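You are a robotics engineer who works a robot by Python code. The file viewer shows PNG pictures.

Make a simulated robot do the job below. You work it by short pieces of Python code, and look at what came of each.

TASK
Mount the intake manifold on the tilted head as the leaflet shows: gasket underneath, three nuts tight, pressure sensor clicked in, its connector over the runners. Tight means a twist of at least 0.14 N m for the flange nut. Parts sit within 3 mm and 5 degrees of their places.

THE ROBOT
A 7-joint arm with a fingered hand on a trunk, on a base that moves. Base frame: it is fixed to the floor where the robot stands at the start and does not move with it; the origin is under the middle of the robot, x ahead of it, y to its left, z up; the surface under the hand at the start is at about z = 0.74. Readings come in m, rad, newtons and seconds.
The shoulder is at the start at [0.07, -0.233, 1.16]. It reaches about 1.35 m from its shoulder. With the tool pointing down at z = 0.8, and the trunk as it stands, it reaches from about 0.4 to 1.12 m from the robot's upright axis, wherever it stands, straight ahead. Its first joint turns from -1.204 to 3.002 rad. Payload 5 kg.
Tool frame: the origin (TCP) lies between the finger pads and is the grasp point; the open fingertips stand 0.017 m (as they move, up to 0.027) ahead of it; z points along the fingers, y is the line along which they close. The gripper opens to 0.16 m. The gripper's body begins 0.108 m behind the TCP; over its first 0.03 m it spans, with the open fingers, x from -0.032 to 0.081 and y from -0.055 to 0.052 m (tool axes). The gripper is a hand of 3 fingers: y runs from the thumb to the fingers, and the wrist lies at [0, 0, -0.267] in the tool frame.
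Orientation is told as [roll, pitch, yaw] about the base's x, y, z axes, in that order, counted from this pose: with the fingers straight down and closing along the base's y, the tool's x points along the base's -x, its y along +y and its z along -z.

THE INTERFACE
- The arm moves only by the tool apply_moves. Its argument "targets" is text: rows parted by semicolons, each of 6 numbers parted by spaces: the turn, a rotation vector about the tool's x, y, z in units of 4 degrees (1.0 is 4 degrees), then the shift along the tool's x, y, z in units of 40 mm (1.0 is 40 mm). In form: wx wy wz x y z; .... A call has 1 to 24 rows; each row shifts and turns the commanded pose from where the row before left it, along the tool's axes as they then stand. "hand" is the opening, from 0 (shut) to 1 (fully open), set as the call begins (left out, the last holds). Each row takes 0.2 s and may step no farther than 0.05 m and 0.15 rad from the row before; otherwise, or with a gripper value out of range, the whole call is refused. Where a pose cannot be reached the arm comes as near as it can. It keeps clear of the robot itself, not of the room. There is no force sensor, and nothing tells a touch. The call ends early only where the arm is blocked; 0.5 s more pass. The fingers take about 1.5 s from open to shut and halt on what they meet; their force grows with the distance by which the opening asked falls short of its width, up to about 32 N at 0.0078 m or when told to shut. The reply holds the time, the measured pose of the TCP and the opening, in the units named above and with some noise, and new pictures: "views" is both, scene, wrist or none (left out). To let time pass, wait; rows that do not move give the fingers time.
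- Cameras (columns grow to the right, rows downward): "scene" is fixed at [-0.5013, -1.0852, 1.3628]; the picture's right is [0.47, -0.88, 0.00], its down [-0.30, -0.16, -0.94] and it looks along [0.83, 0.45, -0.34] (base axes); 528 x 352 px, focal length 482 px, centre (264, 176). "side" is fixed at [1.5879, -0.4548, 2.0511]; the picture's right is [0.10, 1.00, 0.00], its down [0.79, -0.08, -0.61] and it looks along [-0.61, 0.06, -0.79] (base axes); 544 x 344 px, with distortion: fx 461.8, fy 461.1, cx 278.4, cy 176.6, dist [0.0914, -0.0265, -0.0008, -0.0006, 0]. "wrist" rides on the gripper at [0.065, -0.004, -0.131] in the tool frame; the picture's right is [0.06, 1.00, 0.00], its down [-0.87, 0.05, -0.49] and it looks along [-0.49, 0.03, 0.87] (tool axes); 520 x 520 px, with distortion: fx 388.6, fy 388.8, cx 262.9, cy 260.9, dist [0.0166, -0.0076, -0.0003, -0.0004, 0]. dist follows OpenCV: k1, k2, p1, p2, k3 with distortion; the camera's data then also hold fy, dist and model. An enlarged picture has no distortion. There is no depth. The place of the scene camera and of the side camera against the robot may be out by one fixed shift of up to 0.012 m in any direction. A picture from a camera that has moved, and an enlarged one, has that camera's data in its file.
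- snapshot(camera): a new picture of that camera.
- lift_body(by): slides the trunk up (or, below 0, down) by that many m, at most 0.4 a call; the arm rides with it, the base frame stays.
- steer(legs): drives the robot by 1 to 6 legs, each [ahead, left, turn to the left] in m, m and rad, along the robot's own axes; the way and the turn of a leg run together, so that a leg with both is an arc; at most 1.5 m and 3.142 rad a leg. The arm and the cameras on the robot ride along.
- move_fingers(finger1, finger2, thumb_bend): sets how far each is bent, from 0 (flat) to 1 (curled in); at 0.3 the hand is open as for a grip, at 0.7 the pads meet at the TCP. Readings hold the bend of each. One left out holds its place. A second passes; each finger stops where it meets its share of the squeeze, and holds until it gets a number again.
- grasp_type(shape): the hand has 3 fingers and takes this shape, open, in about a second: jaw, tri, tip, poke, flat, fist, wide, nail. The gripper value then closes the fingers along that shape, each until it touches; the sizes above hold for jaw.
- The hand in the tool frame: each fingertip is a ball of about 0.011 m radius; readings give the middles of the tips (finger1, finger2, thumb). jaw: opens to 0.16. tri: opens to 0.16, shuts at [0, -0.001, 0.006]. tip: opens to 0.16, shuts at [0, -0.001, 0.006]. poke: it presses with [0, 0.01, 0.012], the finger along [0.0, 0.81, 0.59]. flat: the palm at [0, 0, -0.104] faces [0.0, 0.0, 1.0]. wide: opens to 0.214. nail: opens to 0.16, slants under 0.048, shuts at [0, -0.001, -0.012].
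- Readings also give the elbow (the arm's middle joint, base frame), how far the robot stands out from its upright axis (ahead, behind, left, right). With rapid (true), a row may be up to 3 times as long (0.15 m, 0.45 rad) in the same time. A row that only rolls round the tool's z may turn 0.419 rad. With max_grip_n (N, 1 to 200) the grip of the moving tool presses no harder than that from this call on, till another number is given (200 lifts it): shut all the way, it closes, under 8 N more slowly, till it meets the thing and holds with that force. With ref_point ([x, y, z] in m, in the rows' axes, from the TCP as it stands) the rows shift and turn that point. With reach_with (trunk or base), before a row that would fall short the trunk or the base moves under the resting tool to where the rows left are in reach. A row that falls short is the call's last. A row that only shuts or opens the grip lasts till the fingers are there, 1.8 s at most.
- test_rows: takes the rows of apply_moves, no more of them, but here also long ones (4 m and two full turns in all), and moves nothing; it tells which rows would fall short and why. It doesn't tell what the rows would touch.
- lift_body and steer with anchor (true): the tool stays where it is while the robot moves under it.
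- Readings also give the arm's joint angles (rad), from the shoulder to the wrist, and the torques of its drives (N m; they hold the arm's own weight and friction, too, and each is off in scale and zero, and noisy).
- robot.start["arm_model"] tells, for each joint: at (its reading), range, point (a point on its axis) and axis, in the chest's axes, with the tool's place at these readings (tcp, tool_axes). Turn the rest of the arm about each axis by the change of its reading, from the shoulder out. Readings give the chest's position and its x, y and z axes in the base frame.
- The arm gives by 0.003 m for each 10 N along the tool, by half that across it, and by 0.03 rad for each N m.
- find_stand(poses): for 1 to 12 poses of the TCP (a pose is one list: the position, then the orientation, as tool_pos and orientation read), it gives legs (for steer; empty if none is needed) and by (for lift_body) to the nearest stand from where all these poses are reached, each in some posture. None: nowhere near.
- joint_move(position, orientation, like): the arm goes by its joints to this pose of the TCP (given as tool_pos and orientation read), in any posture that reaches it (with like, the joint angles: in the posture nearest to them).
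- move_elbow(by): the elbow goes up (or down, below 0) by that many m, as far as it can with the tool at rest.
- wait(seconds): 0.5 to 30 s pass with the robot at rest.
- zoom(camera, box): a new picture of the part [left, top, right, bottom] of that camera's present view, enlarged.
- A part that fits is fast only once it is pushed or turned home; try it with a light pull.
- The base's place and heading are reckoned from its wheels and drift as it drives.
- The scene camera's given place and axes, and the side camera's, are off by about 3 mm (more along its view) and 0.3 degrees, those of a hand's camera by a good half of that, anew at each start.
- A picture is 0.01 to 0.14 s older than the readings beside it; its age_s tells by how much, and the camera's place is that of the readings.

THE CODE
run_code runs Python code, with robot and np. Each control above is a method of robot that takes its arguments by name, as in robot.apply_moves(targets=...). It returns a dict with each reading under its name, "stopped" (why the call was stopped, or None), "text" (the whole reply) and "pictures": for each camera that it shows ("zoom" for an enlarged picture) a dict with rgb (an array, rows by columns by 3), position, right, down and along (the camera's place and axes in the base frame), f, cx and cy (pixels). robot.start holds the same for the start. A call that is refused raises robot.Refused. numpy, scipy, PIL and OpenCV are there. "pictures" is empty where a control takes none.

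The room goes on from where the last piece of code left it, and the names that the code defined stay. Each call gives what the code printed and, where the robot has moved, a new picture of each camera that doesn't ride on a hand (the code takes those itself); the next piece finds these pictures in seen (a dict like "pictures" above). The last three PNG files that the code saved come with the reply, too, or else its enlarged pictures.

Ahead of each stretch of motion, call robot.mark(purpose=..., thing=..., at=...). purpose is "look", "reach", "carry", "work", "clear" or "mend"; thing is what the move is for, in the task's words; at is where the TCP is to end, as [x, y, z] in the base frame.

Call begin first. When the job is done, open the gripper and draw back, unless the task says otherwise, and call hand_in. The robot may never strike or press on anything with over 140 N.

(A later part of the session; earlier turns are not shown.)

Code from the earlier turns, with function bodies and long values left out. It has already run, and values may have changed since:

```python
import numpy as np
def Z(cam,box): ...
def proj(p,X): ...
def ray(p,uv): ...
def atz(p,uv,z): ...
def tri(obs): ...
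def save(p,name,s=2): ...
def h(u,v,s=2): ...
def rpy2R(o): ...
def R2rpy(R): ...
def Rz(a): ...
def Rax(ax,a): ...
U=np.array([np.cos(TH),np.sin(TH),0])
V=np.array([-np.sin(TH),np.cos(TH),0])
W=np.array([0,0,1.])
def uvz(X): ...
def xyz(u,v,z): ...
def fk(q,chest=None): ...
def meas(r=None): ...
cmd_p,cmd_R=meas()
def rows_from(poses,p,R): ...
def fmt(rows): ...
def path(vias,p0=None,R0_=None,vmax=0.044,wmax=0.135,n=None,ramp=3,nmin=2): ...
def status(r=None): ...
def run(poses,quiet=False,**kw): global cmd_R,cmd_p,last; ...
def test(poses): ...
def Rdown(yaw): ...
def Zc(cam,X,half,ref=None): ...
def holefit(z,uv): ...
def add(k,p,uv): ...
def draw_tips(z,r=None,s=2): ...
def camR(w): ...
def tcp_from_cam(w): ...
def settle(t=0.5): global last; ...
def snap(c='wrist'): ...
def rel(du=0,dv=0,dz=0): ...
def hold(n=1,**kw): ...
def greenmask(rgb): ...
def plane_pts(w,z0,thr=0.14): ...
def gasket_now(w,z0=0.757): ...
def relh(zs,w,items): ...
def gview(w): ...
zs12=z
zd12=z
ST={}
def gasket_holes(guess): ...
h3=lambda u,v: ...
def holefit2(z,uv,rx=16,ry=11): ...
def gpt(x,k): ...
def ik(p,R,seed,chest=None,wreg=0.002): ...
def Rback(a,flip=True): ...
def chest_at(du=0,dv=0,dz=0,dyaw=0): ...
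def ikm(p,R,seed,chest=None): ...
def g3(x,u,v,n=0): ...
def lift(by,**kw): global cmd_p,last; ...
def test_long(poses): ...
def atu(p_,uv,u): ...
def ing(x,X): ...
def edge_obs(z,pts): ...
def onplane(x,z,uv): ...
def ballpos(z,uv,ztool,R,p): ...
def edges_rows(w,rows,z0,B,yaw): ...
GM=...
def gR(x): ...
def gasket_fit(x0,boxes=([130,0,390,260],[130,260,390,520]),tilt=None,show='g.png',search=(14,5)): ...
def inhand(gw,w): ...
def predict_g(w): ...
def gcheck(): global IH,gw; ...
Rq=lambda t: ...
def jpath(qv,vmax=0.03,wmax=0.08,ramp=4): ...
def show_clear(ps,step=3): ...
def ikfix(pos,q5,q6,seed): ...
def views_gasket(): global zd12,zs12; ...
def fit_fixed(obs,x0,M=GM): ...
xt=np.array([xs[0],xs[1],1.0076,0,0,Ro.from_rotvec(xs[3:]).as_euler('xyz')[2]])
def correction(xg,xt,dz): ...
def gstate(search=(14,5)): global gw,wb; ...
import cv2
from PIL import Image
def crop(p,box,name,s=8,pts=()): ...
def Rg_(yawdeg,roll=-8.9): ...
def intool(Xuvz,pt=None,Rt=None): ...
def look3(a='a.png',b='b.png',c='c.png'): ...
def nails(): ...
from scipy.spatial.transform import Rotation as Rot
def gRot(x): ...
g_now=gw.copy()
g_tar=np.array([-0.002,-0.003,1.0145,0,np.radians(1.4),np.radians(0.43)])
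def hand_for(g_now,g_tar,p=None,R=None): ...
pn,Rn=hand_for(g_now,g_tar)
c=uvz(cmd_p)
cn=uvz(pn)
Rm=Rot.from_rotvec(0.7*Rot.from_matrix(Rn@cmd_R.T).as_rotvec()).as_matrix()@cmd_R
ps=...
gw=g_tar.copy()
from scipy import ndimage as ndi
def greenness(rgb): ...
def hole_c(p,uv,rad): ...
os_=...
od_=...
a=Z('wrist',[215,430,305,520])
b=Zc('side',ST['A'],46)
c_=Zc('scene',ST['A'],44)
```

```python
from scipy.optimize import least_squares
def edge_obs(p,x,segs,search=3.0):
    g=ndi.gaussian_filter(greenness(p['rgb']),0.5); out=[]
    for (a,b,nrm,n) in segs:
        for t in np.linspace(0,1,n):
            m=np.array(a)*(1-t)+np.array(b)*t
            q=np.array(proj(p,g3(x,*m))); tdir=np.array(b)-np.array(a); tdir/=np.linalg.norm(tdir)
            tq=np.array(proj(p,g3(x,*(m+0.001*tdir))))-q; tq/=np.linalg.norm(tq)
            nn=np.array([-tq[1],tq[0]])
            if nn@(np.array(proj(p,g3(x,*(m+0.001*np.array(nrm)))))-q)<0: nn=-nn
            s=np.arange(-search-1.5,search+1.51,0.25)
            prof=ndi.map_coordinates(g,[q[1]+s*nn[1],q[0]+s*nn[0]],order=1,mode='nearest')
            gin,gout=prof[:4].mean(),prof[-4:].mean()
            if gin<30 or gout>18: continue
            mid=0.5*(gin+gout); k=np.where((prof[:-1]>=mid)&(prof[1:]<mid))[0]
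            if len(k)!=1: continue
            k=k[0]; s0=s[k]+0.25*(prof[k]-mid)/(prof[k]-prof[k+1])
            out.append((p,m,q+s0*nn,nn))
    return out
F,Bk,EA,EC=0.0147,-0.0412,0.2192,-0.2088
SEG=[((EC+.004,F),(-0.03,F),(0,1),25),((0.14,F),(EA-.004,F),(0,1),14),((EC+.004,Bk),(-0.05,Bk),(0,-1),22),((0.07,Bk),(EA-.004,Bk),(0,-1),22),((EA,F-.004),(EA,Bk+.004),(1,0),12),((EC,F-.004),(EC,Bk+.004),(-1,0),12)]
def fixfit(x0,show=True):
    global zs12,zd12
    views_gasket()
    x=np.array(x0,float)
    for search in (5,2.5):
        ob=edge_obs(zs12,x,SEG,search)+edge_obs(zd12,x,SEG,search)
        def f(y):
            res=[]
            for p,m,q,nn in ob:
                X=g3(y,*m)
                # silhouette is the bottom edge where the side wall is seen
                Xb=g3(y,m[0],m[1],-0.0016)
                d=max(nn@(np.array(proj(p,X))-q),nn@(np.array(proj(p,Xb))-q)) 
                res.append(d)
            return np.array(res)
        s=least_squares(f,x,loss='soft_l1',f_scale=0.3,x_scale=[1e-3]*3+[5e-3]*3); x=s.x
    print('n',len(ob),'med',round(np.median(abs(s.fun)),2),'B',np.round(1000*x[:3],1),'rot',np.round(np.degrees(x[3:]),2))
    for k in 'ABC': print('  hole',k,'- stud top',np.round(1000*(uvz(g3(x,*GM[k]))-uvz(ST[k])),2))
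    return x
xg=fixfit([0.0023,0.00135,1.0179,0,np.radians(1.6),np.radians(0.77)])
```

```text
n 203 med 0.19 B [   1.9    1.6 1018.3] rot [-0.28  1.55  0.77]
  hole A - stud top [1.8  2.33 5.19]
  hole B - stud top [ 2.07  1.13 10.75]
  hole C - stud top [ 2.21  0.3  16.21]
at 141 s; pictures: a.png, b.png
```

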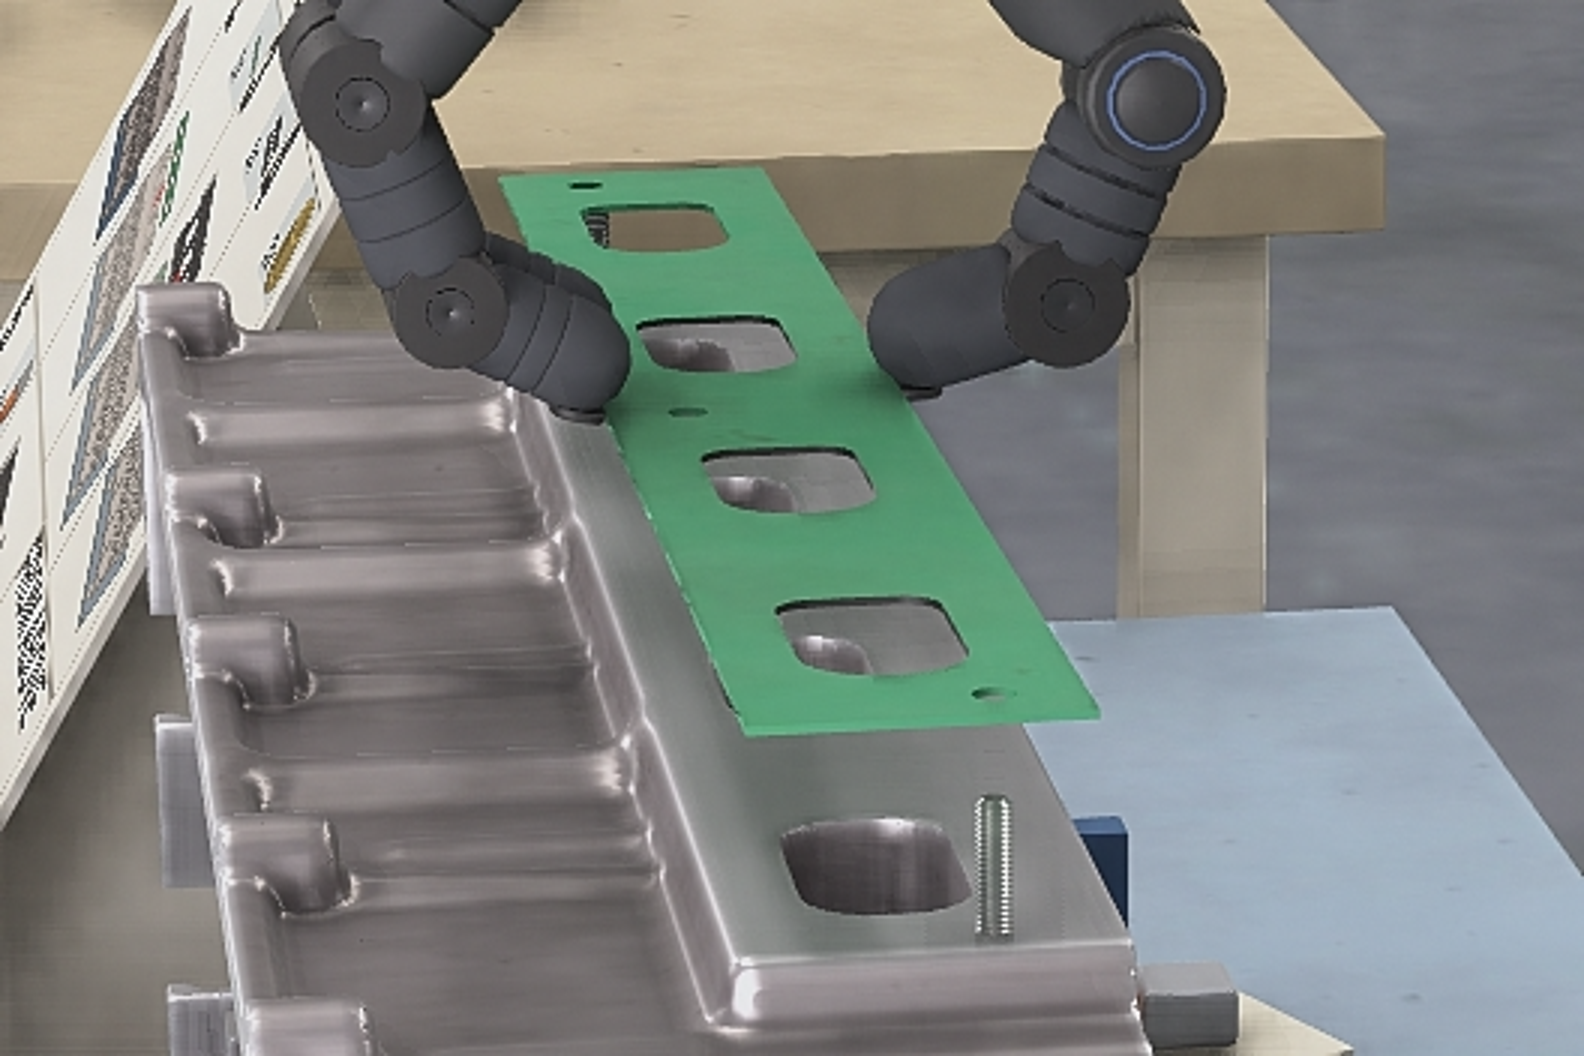

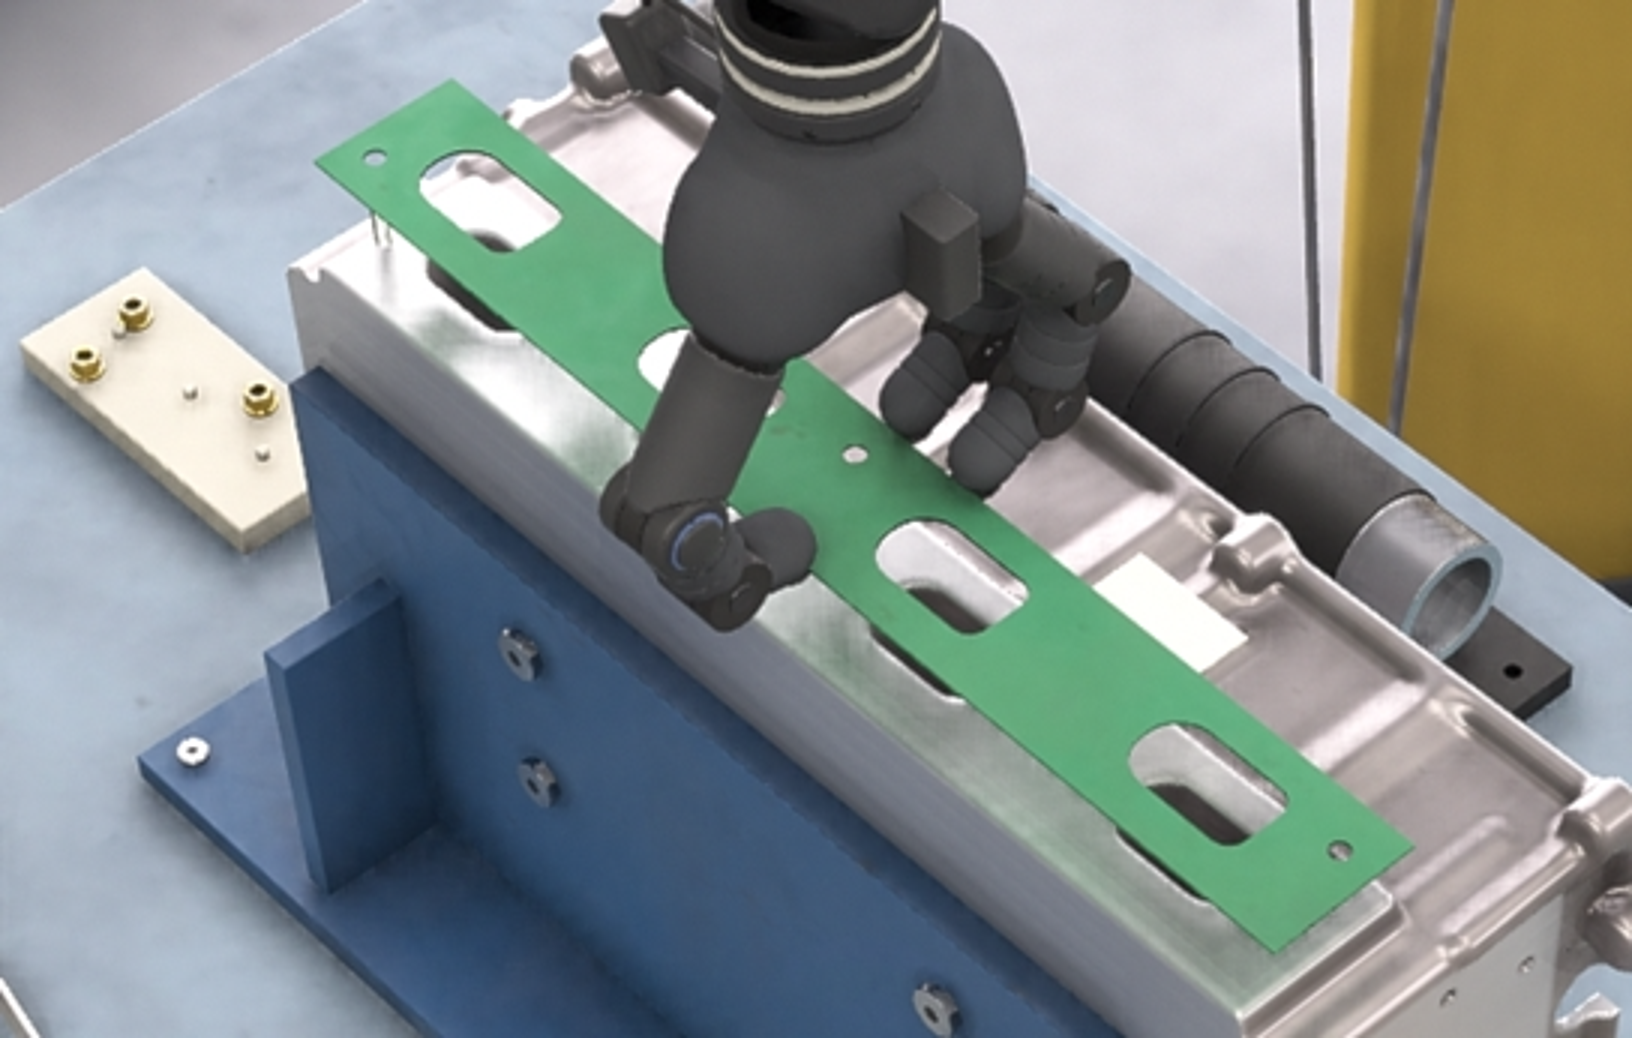

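```python
def gmove(xg,du,dv,dz,dyaw=0,dpitch=0,droll=0,n=3,**kw):
    xt_=xg.copy(); xt_[0]+=du; xt_[1]+=dv; xt_[2]+=dz; xt_[5]+=np.radians(dyaw); xt_[4]+=np.radians(dpitch); xt_[3]+=np.radians(droll)
    pn,Rn=hand_for(xg,xt_)
    r=run(path([(pn,Rn)],n=n),**kw); settle(0.5)
    return xt_
def lookA():
    a=Z('wrist',[215,430,305,520]); b=Z('wrist',[250,150,350,250])
    sA=Zc('side',ST['A'],46); sc=Zc('scene',ST['B'],44)
    q=proj(sA,ST['A']); l,t=int(q[0]-20),int(q[1]-20)
    i3=cv2.resize(sA['rgb'][t:t+40,l:l+40],(520,520),interpolation=cv2.INTER_CUBIC)
    Image.fromarray(np.hstack([a['rgb'],b['rgb'],i3])).save('a.png')
    save(sc,'b.png',2)
xp=gmove(xg,-0.0020,-0.0011,-0.0018,dyaw=-0.30)
xg=fixfit(xp); lookA()
```

```text
t 142.4 stopped None uvz [ 0.0172 -0.0171  1.0101] rpy [ 2.35  1.95 38.22] w 0.045 | err mm [-0.56  2.1   2.83] deg [-0.19  0.03  0.31]
   q [2.136, 1.114, -2.22, 2.122, -1.358, 0.178, 0.276] elbow [0.314, -0.7221, 1.4662] trunk [-0.73, 0.21]
   tips [[0.0152, 0.034, -0.0107], [-0.0152, 0.0341, -0.0109], [-0.0006, -0.0342, -0.0134]] tau [31.97, -17.64, 18.3, -1.63, 0.0, 0.0, 0.25]
n 203 med 0.21 B [  -0.1    0.3 1016.3] rot [-0.36  1.53  0.77]
  hole A - stud top [-0.16  1.01  3.2 ]
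  hole B - stud top [ 0.11 -0.18  8.69]
  hole C - stud top [ 0.25 -1.   14.13]
at 143 s; pictures: scene, side, a.png, b.png
```

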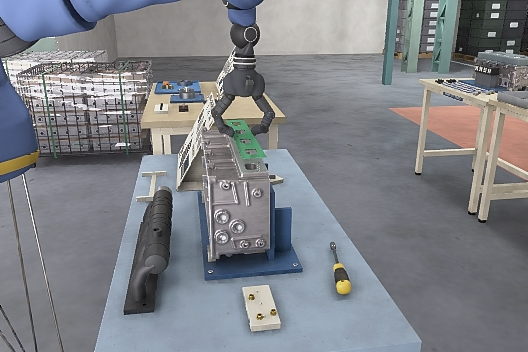

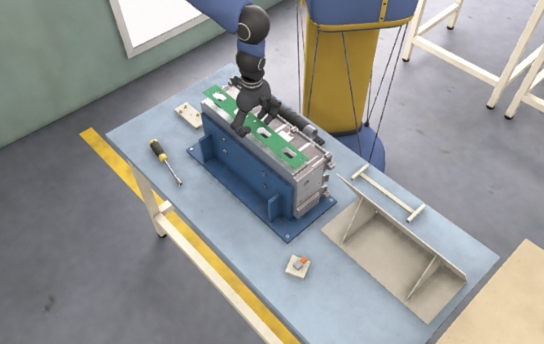

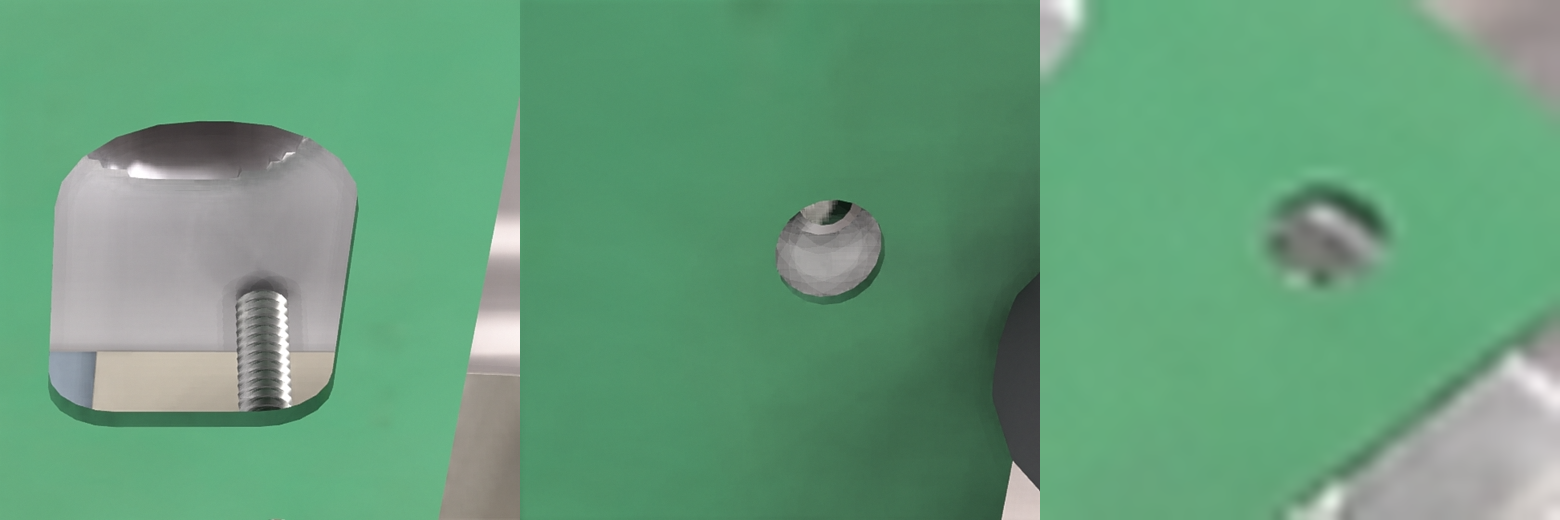

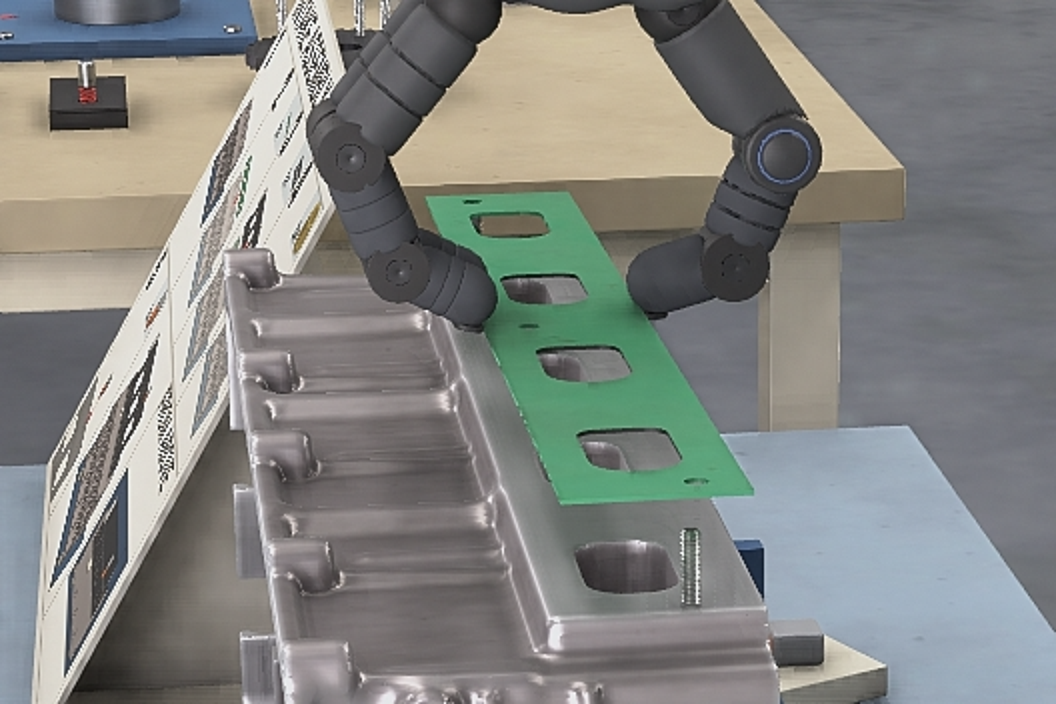

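```python
xp=gmove(xg,-0.0002,0.0002,0.0,dyaw=-0.35,n=2)
xg=fixfit(xp); lookA()
```

```text
t 143.5 stopped None uvz [ 0.017  -0.0172  1.0096] rpy [ 2.46  1.95 37.7 ] w 0.045 | err mm [-0.5   1.83  2.33] deg [-0.09  0.11  0.15]
   q [2.135, 1.115, -2.22, 2.121, -1.356, 0.178, 0.283] elbow [0.3154, -0.7232, 1.4676] trunk [-0.73, 0.21]
   tips [[0.0152, 0.034, -0.0107], [-0.0152, 0.0341, -0.0109], [-0.0006, -0.0342, -0.0134]] tau [31.52, -17.6, 17.19, -0.68, 0.22, -0.04, 0.17]
n 203 med 0.22 B [  -0.2    0.5 1015.9] rot [-0.25  1.55  0.26]
  hole A - stud top [-0.3  -0.59  2.7 ]
  hole B - stud top [-0.03  0.03  8.26]
  hole C - stud top [-0.14  0.94 13.7 ]
at 144 s; pictures: scene, side, a.png, b.png
```

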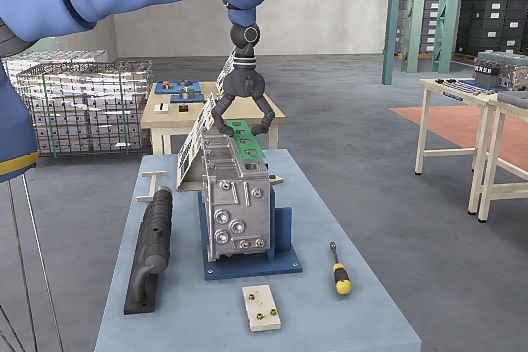

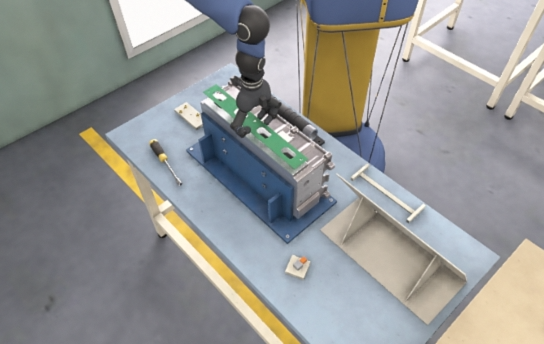

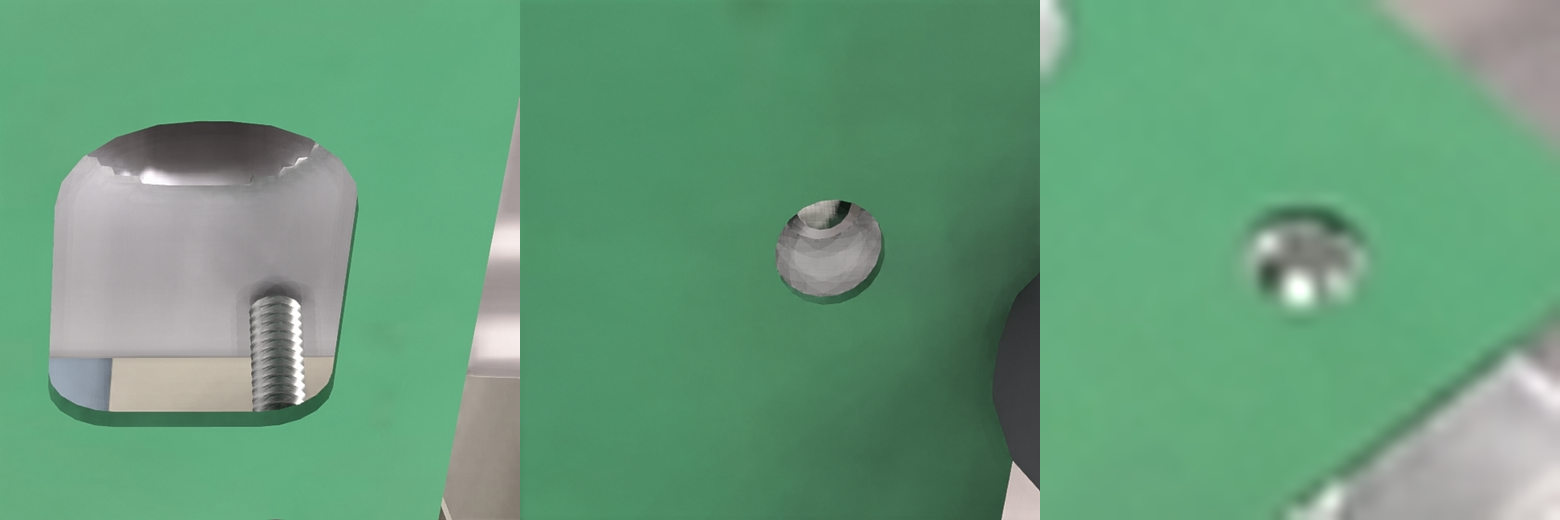

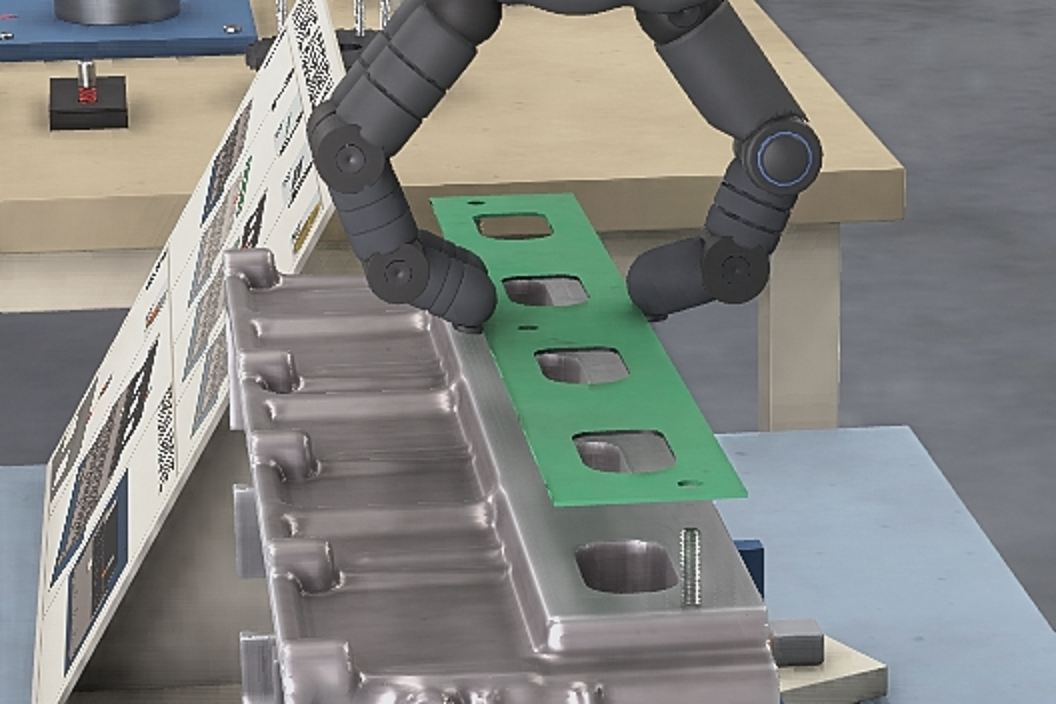

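```python
def avgZ(cam,X,half,n=4):
    zz=[Zc(cam,X,half) for _ in range(n)]
    za=dict(zz[0]); za['rgb']=np.mean([q['rgb'] for q in zz],0); return za
def circ(c,r,n=24): return [c+r*(np.cos(a)*U+np.sin(a)*V) for a in np.linspace(0,2*np.pi,n,endpoint=False)]
def panel(p,X,hw,pts,s=14):
    q=proj(p,X); l,t=int(q[0]-hw),int(q[1]-hw)
    return crop(p,(l,t,l+2*hw,t+2*hw),'tmp.jpg',s,pts)
ims=[]
for k in 'AC':
    p=avgZ('side',ST[k],30)
    pts=[(X,(255,0,0)) for X in circ(ST[k],0.002,12)]+[(X,(0,0,255)) for X in circ(g3(xg,*GM[k]),0.0035)]+[(X,(255,255,0)) for X in circ(ST[k]-W*0.0226,0.003,12)]
    ims.append(panel(p,ST[k]-W*0.003,40,pts,9))
Image.fromarray(np.hstack(ims)).save('a.png')
ims=[]
for k in 'AC':
    p=avgZ('scene',ST[k],30)
    pts=[(X,(255,0,0)) for X in circ(ST[k],0.002,12)]+[(X,(0,0,255)) for X in circ(g3(xg,*GM[k]),0.0035)]+[(X,(255,255,0)) for X in circ(ST[k]-W*0.0226,0.003,12)]
    ims.append(panel(p,ST[k]-W*0.003,60,pts,6))
Image.fromarray(np.hstack(ims)).save('b.png')
zb=Z('wrist',[285,175,335,225]); save(zb,'c.png',2)
```

```text
at 144 s; pictures: a.png, b.png, c.png
```

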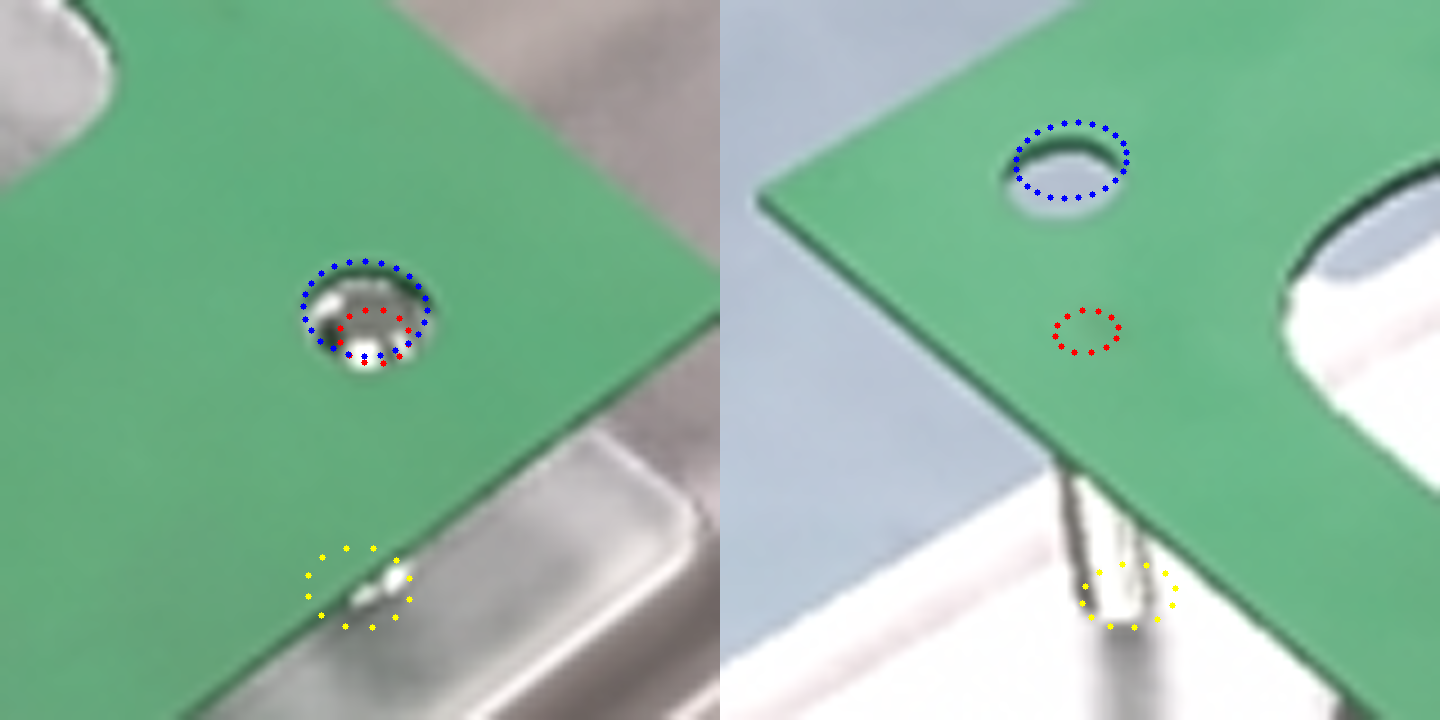

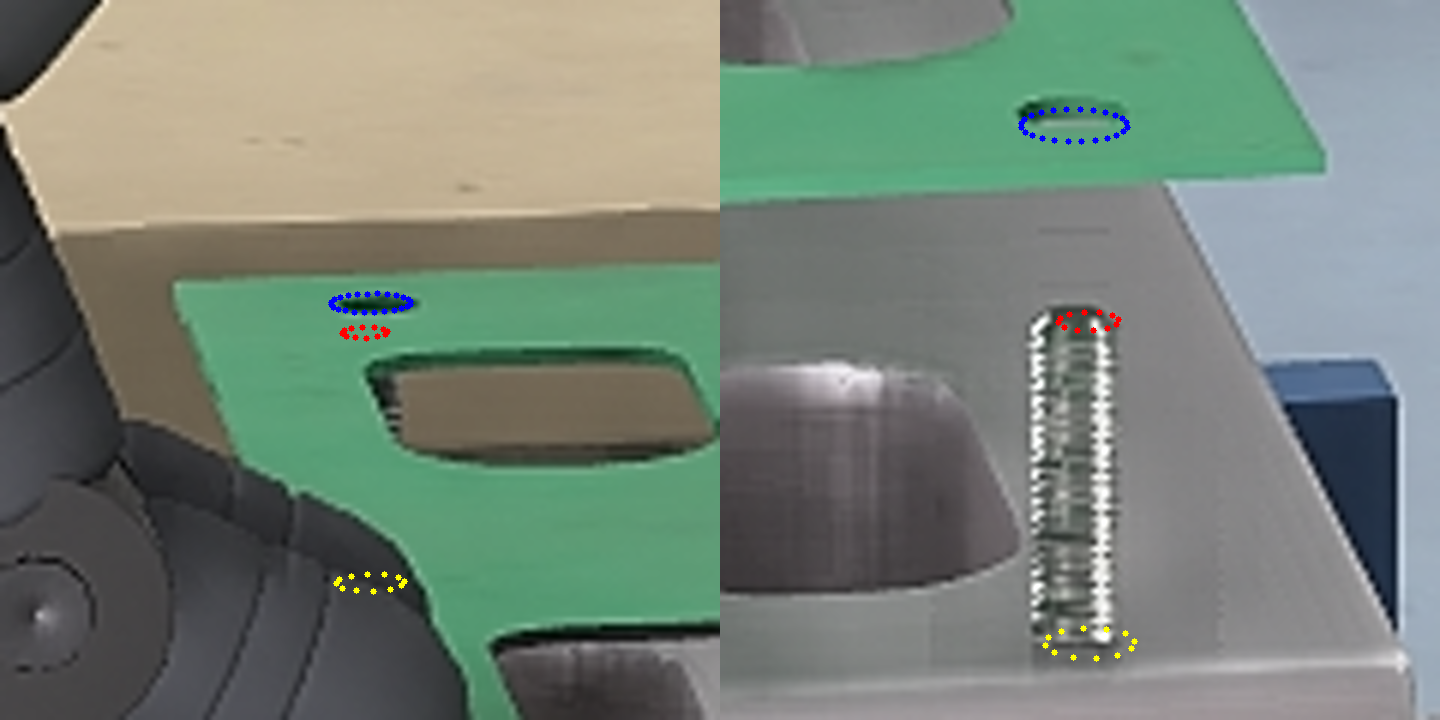

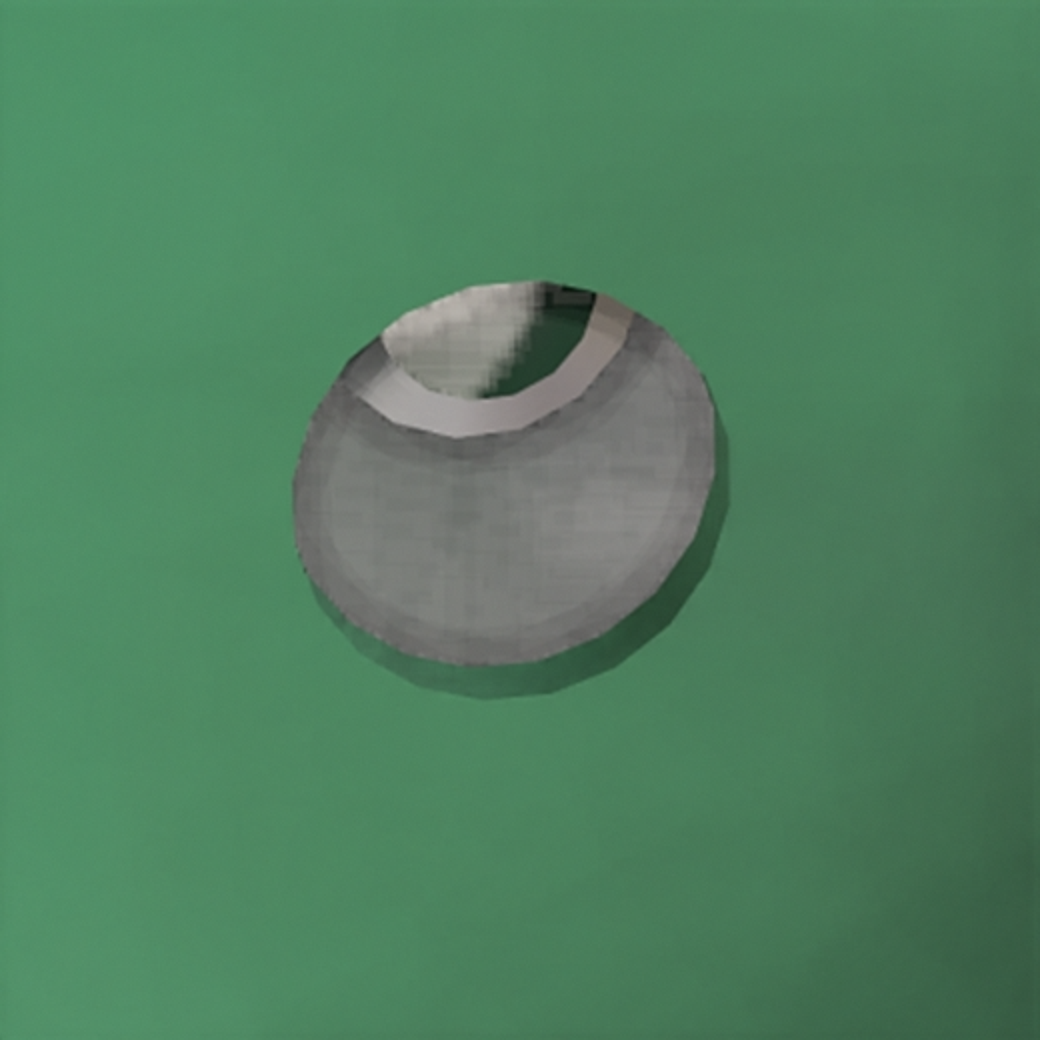

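```python
xp=gmove(xg,-0.00085,0.00055,-0.0008,n=2)
xp=gmove(xp,0,0,-0.003,n=3)
xg=fixfit(xp); lookA()
```

```text
t 144.7 stopped None uvz [ 0.0164 -0.0183  1.0083] rpy [ 2.46  1.95 37.7 ] w 0.045 | err mm [-0.22  0.2   1.83] deg [-0.09  0.11  0.15]
   q [2.135, 1.117, -2.22, 2.122, -1.358, 0.176, 0.281] elbow [0.3151, -0.7259, 1.4675] trunk [-0.73, 0.21]
   tips [[0.0152, 0.034, -0.0107], [-0.0152, 0.0341, -0.0109], [-0.0006, -0.0342, -0.0134]] tau [32.64, -17.28, 18.16, -1.78, 0.24, 0.05, 0.17]
t 146.3 stopped None uvz [ 0.0156 -0.0164  1.0054] rpy [ 2.46  1.95 37.7 ] w 0.0451 | err mm [-0.99  2.17  1.93] deg [-0.09  0.11  0.15]
   q [2.138, 1.115, -2.238, 2.124, -1.344, 0.171, 0.283] elbow [0.3136, -0.7241, 1.4691] trunk [-0.73, 0.21]
   tips [[0.0152, 0.034, -0.0107], [-0.0152, 0.0341, -0.0109], [-0.0006, -0.0342, -0.0134]] tau [33.13, -17.1, 17.25, -0.23, -0.09, 0.03, 0.06]
n 203 med 0.2 B [  -2.2    1.1 1011.1] rot [-0.29  1.22  0.28]
  hole A - stud top [-2.22  0.01 -0.92]
  hole B - stud top [-1.98  0.58  3.46]
  hole C - stud top [-2.11  1.44  7.79]
at 147 s; pictures: scene, side, a.png, b.png
```

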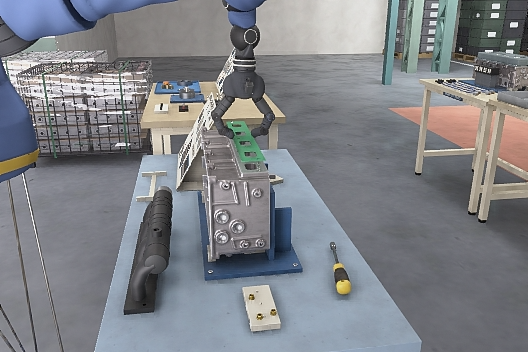

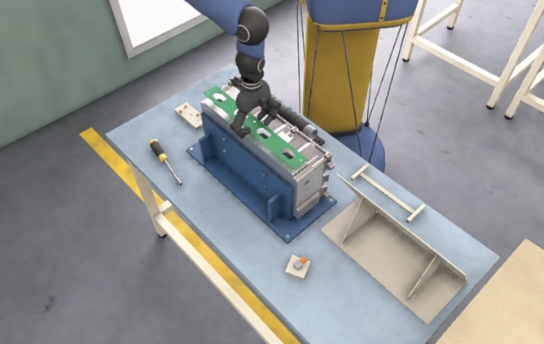

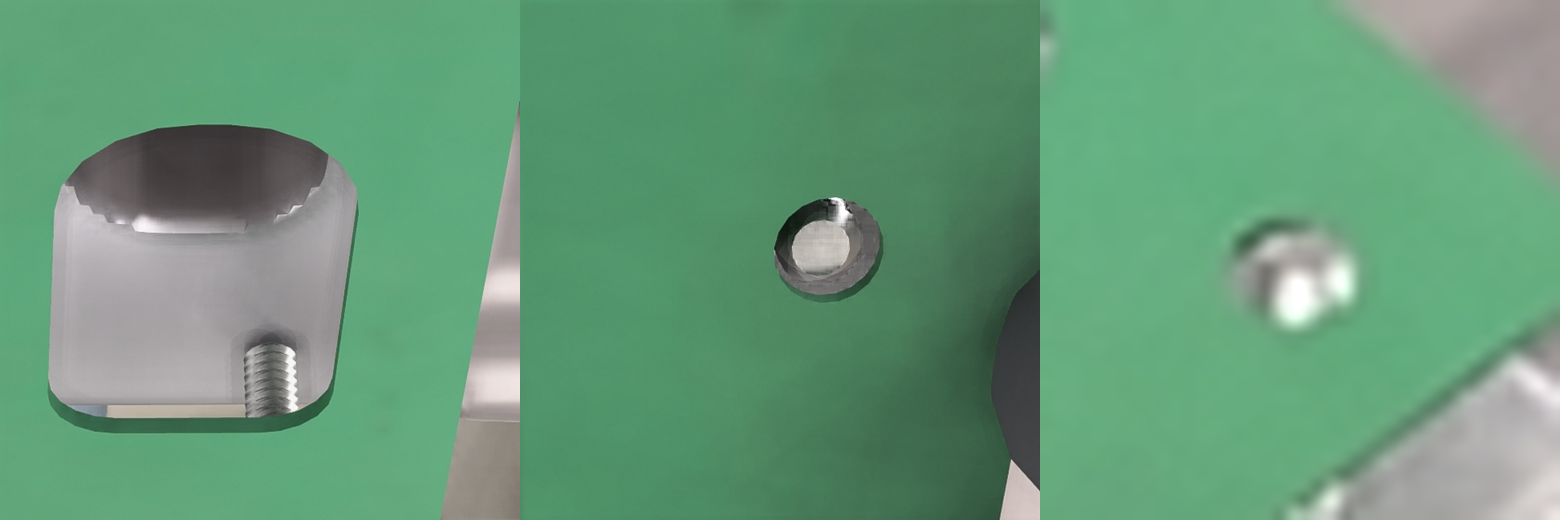

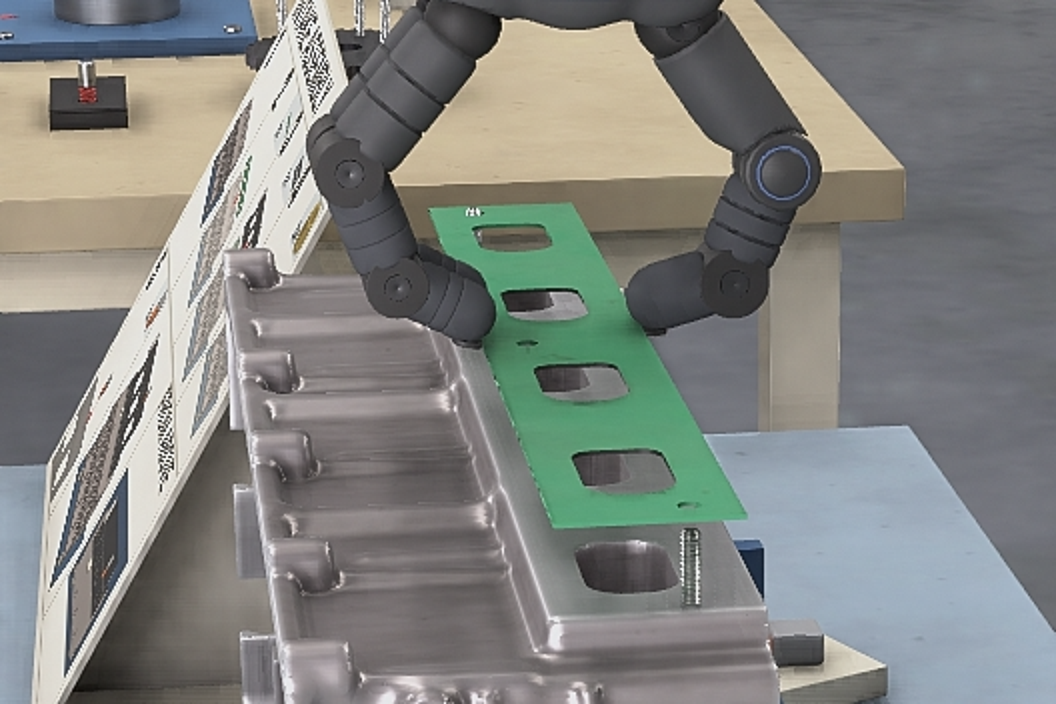

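```python
xp=gmove(xg,0.0007,-0.0002,-0.0042,n=4)
xg=fixfit(xp); lookA()
```

```text
t 147.9 stopped None uvz [ 0.016  -0.0177  1.0012] rpy [ 2.52  1.83 37.76] w 0.0451 | err mm [-1.29  1.06  1.93] deg [0.02 0.05 0.2 ]
   q [2.133, 1.115, -2.238, 2.122, -1.339, 0.166, 0.283] elbow [0.3127, -0.726, 1.4661] trunk [-0.73, 0.21]
   tips [[0.0152, 0.034, -0.0107], [-0.0152, 0.0341, -0.0109], [-0.0006, -0.0342, -0.0134]] tau [32.49, -16.9, 16.06, -0.64, 0.01, -0.05, 0.1]
n 201 med 0.21 B [  -2.1    1.1 1007.6] rot [-0.47  1.23  0.21]
  hole A - stud top [-2.15 -0.22 -4.36]
  hole B - stud top [-1.91  0.58  0.05]
  hole C - stud top [-2.06  1.66  4.5 ]
at 148 s; pictures: scene, side, a.png, b.png
```

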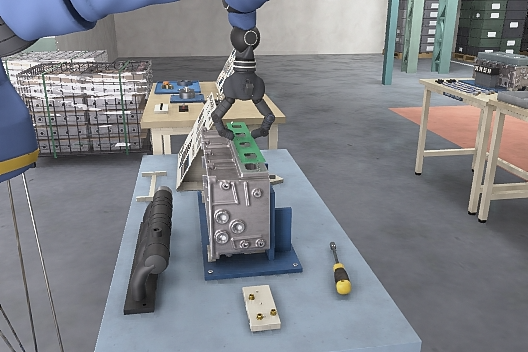

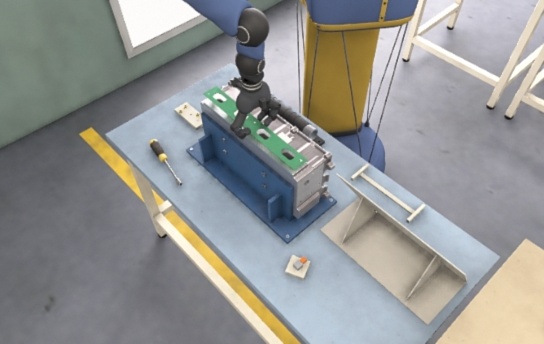

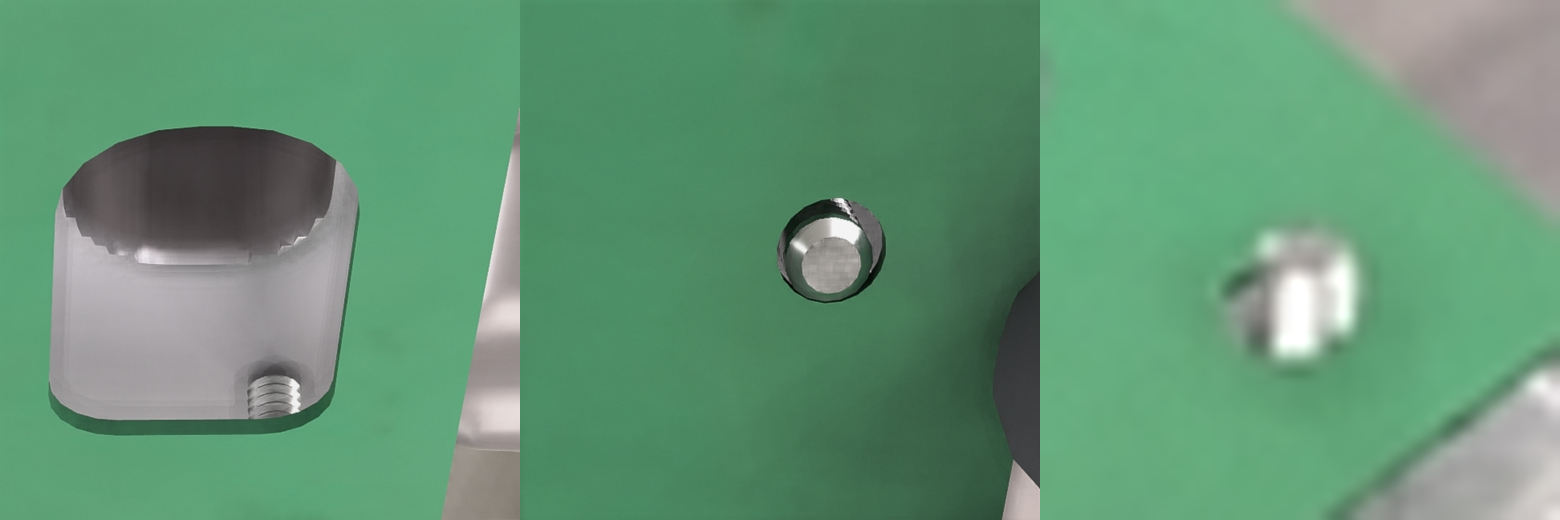

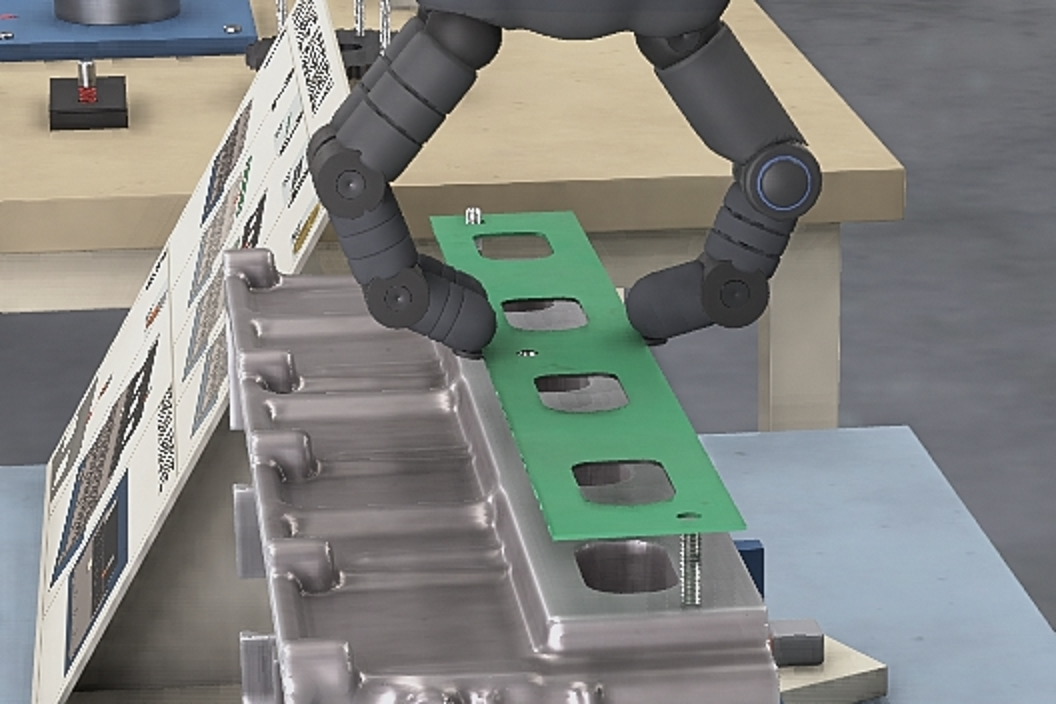

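```python
xp=gmove(xg,0.0007,-0.0003,-0.007,dpitch=-0.8,n=6)
xg=fixfit(xp); lookA()
```

```text
t 149.9 stopped None uvz [ 0.0167 -0.0171  0.9945] rpy [ 2.46  1.03 37.7 ] w 0.0451 | err mm [-1.41  1.96  1.96] deg [-0.02  0.02  0.14]
   q [2.121, 1.124, -2.236, 2.128, -1.323, 0.148, 0.281] elbow [0.3103, -0.7261, 1.464] trunk [-0.73, 0.21]
   tips [[0.0152, 0.034, -0.0107], [-0.0152, 0.0341, -0.0109], [-0.0006, -0.0342, -0.0134]] tau [31.44, -16.33, 17.97, -0.82, 0.51, -0.05, 0.18]
n 197 med 0.21 B [  -0.2    1.6 1000.7] rot [-0.42  0.43  0.34]
  hole A - stud top [-0.23  0.81 -8.46]
  hole B - stud top [-0.03  1.13 -6.94]
  hole C - stud top [-0.17  1.76 -5.28]
at 150 s; pictures: scene, side, a.png, b.png
```

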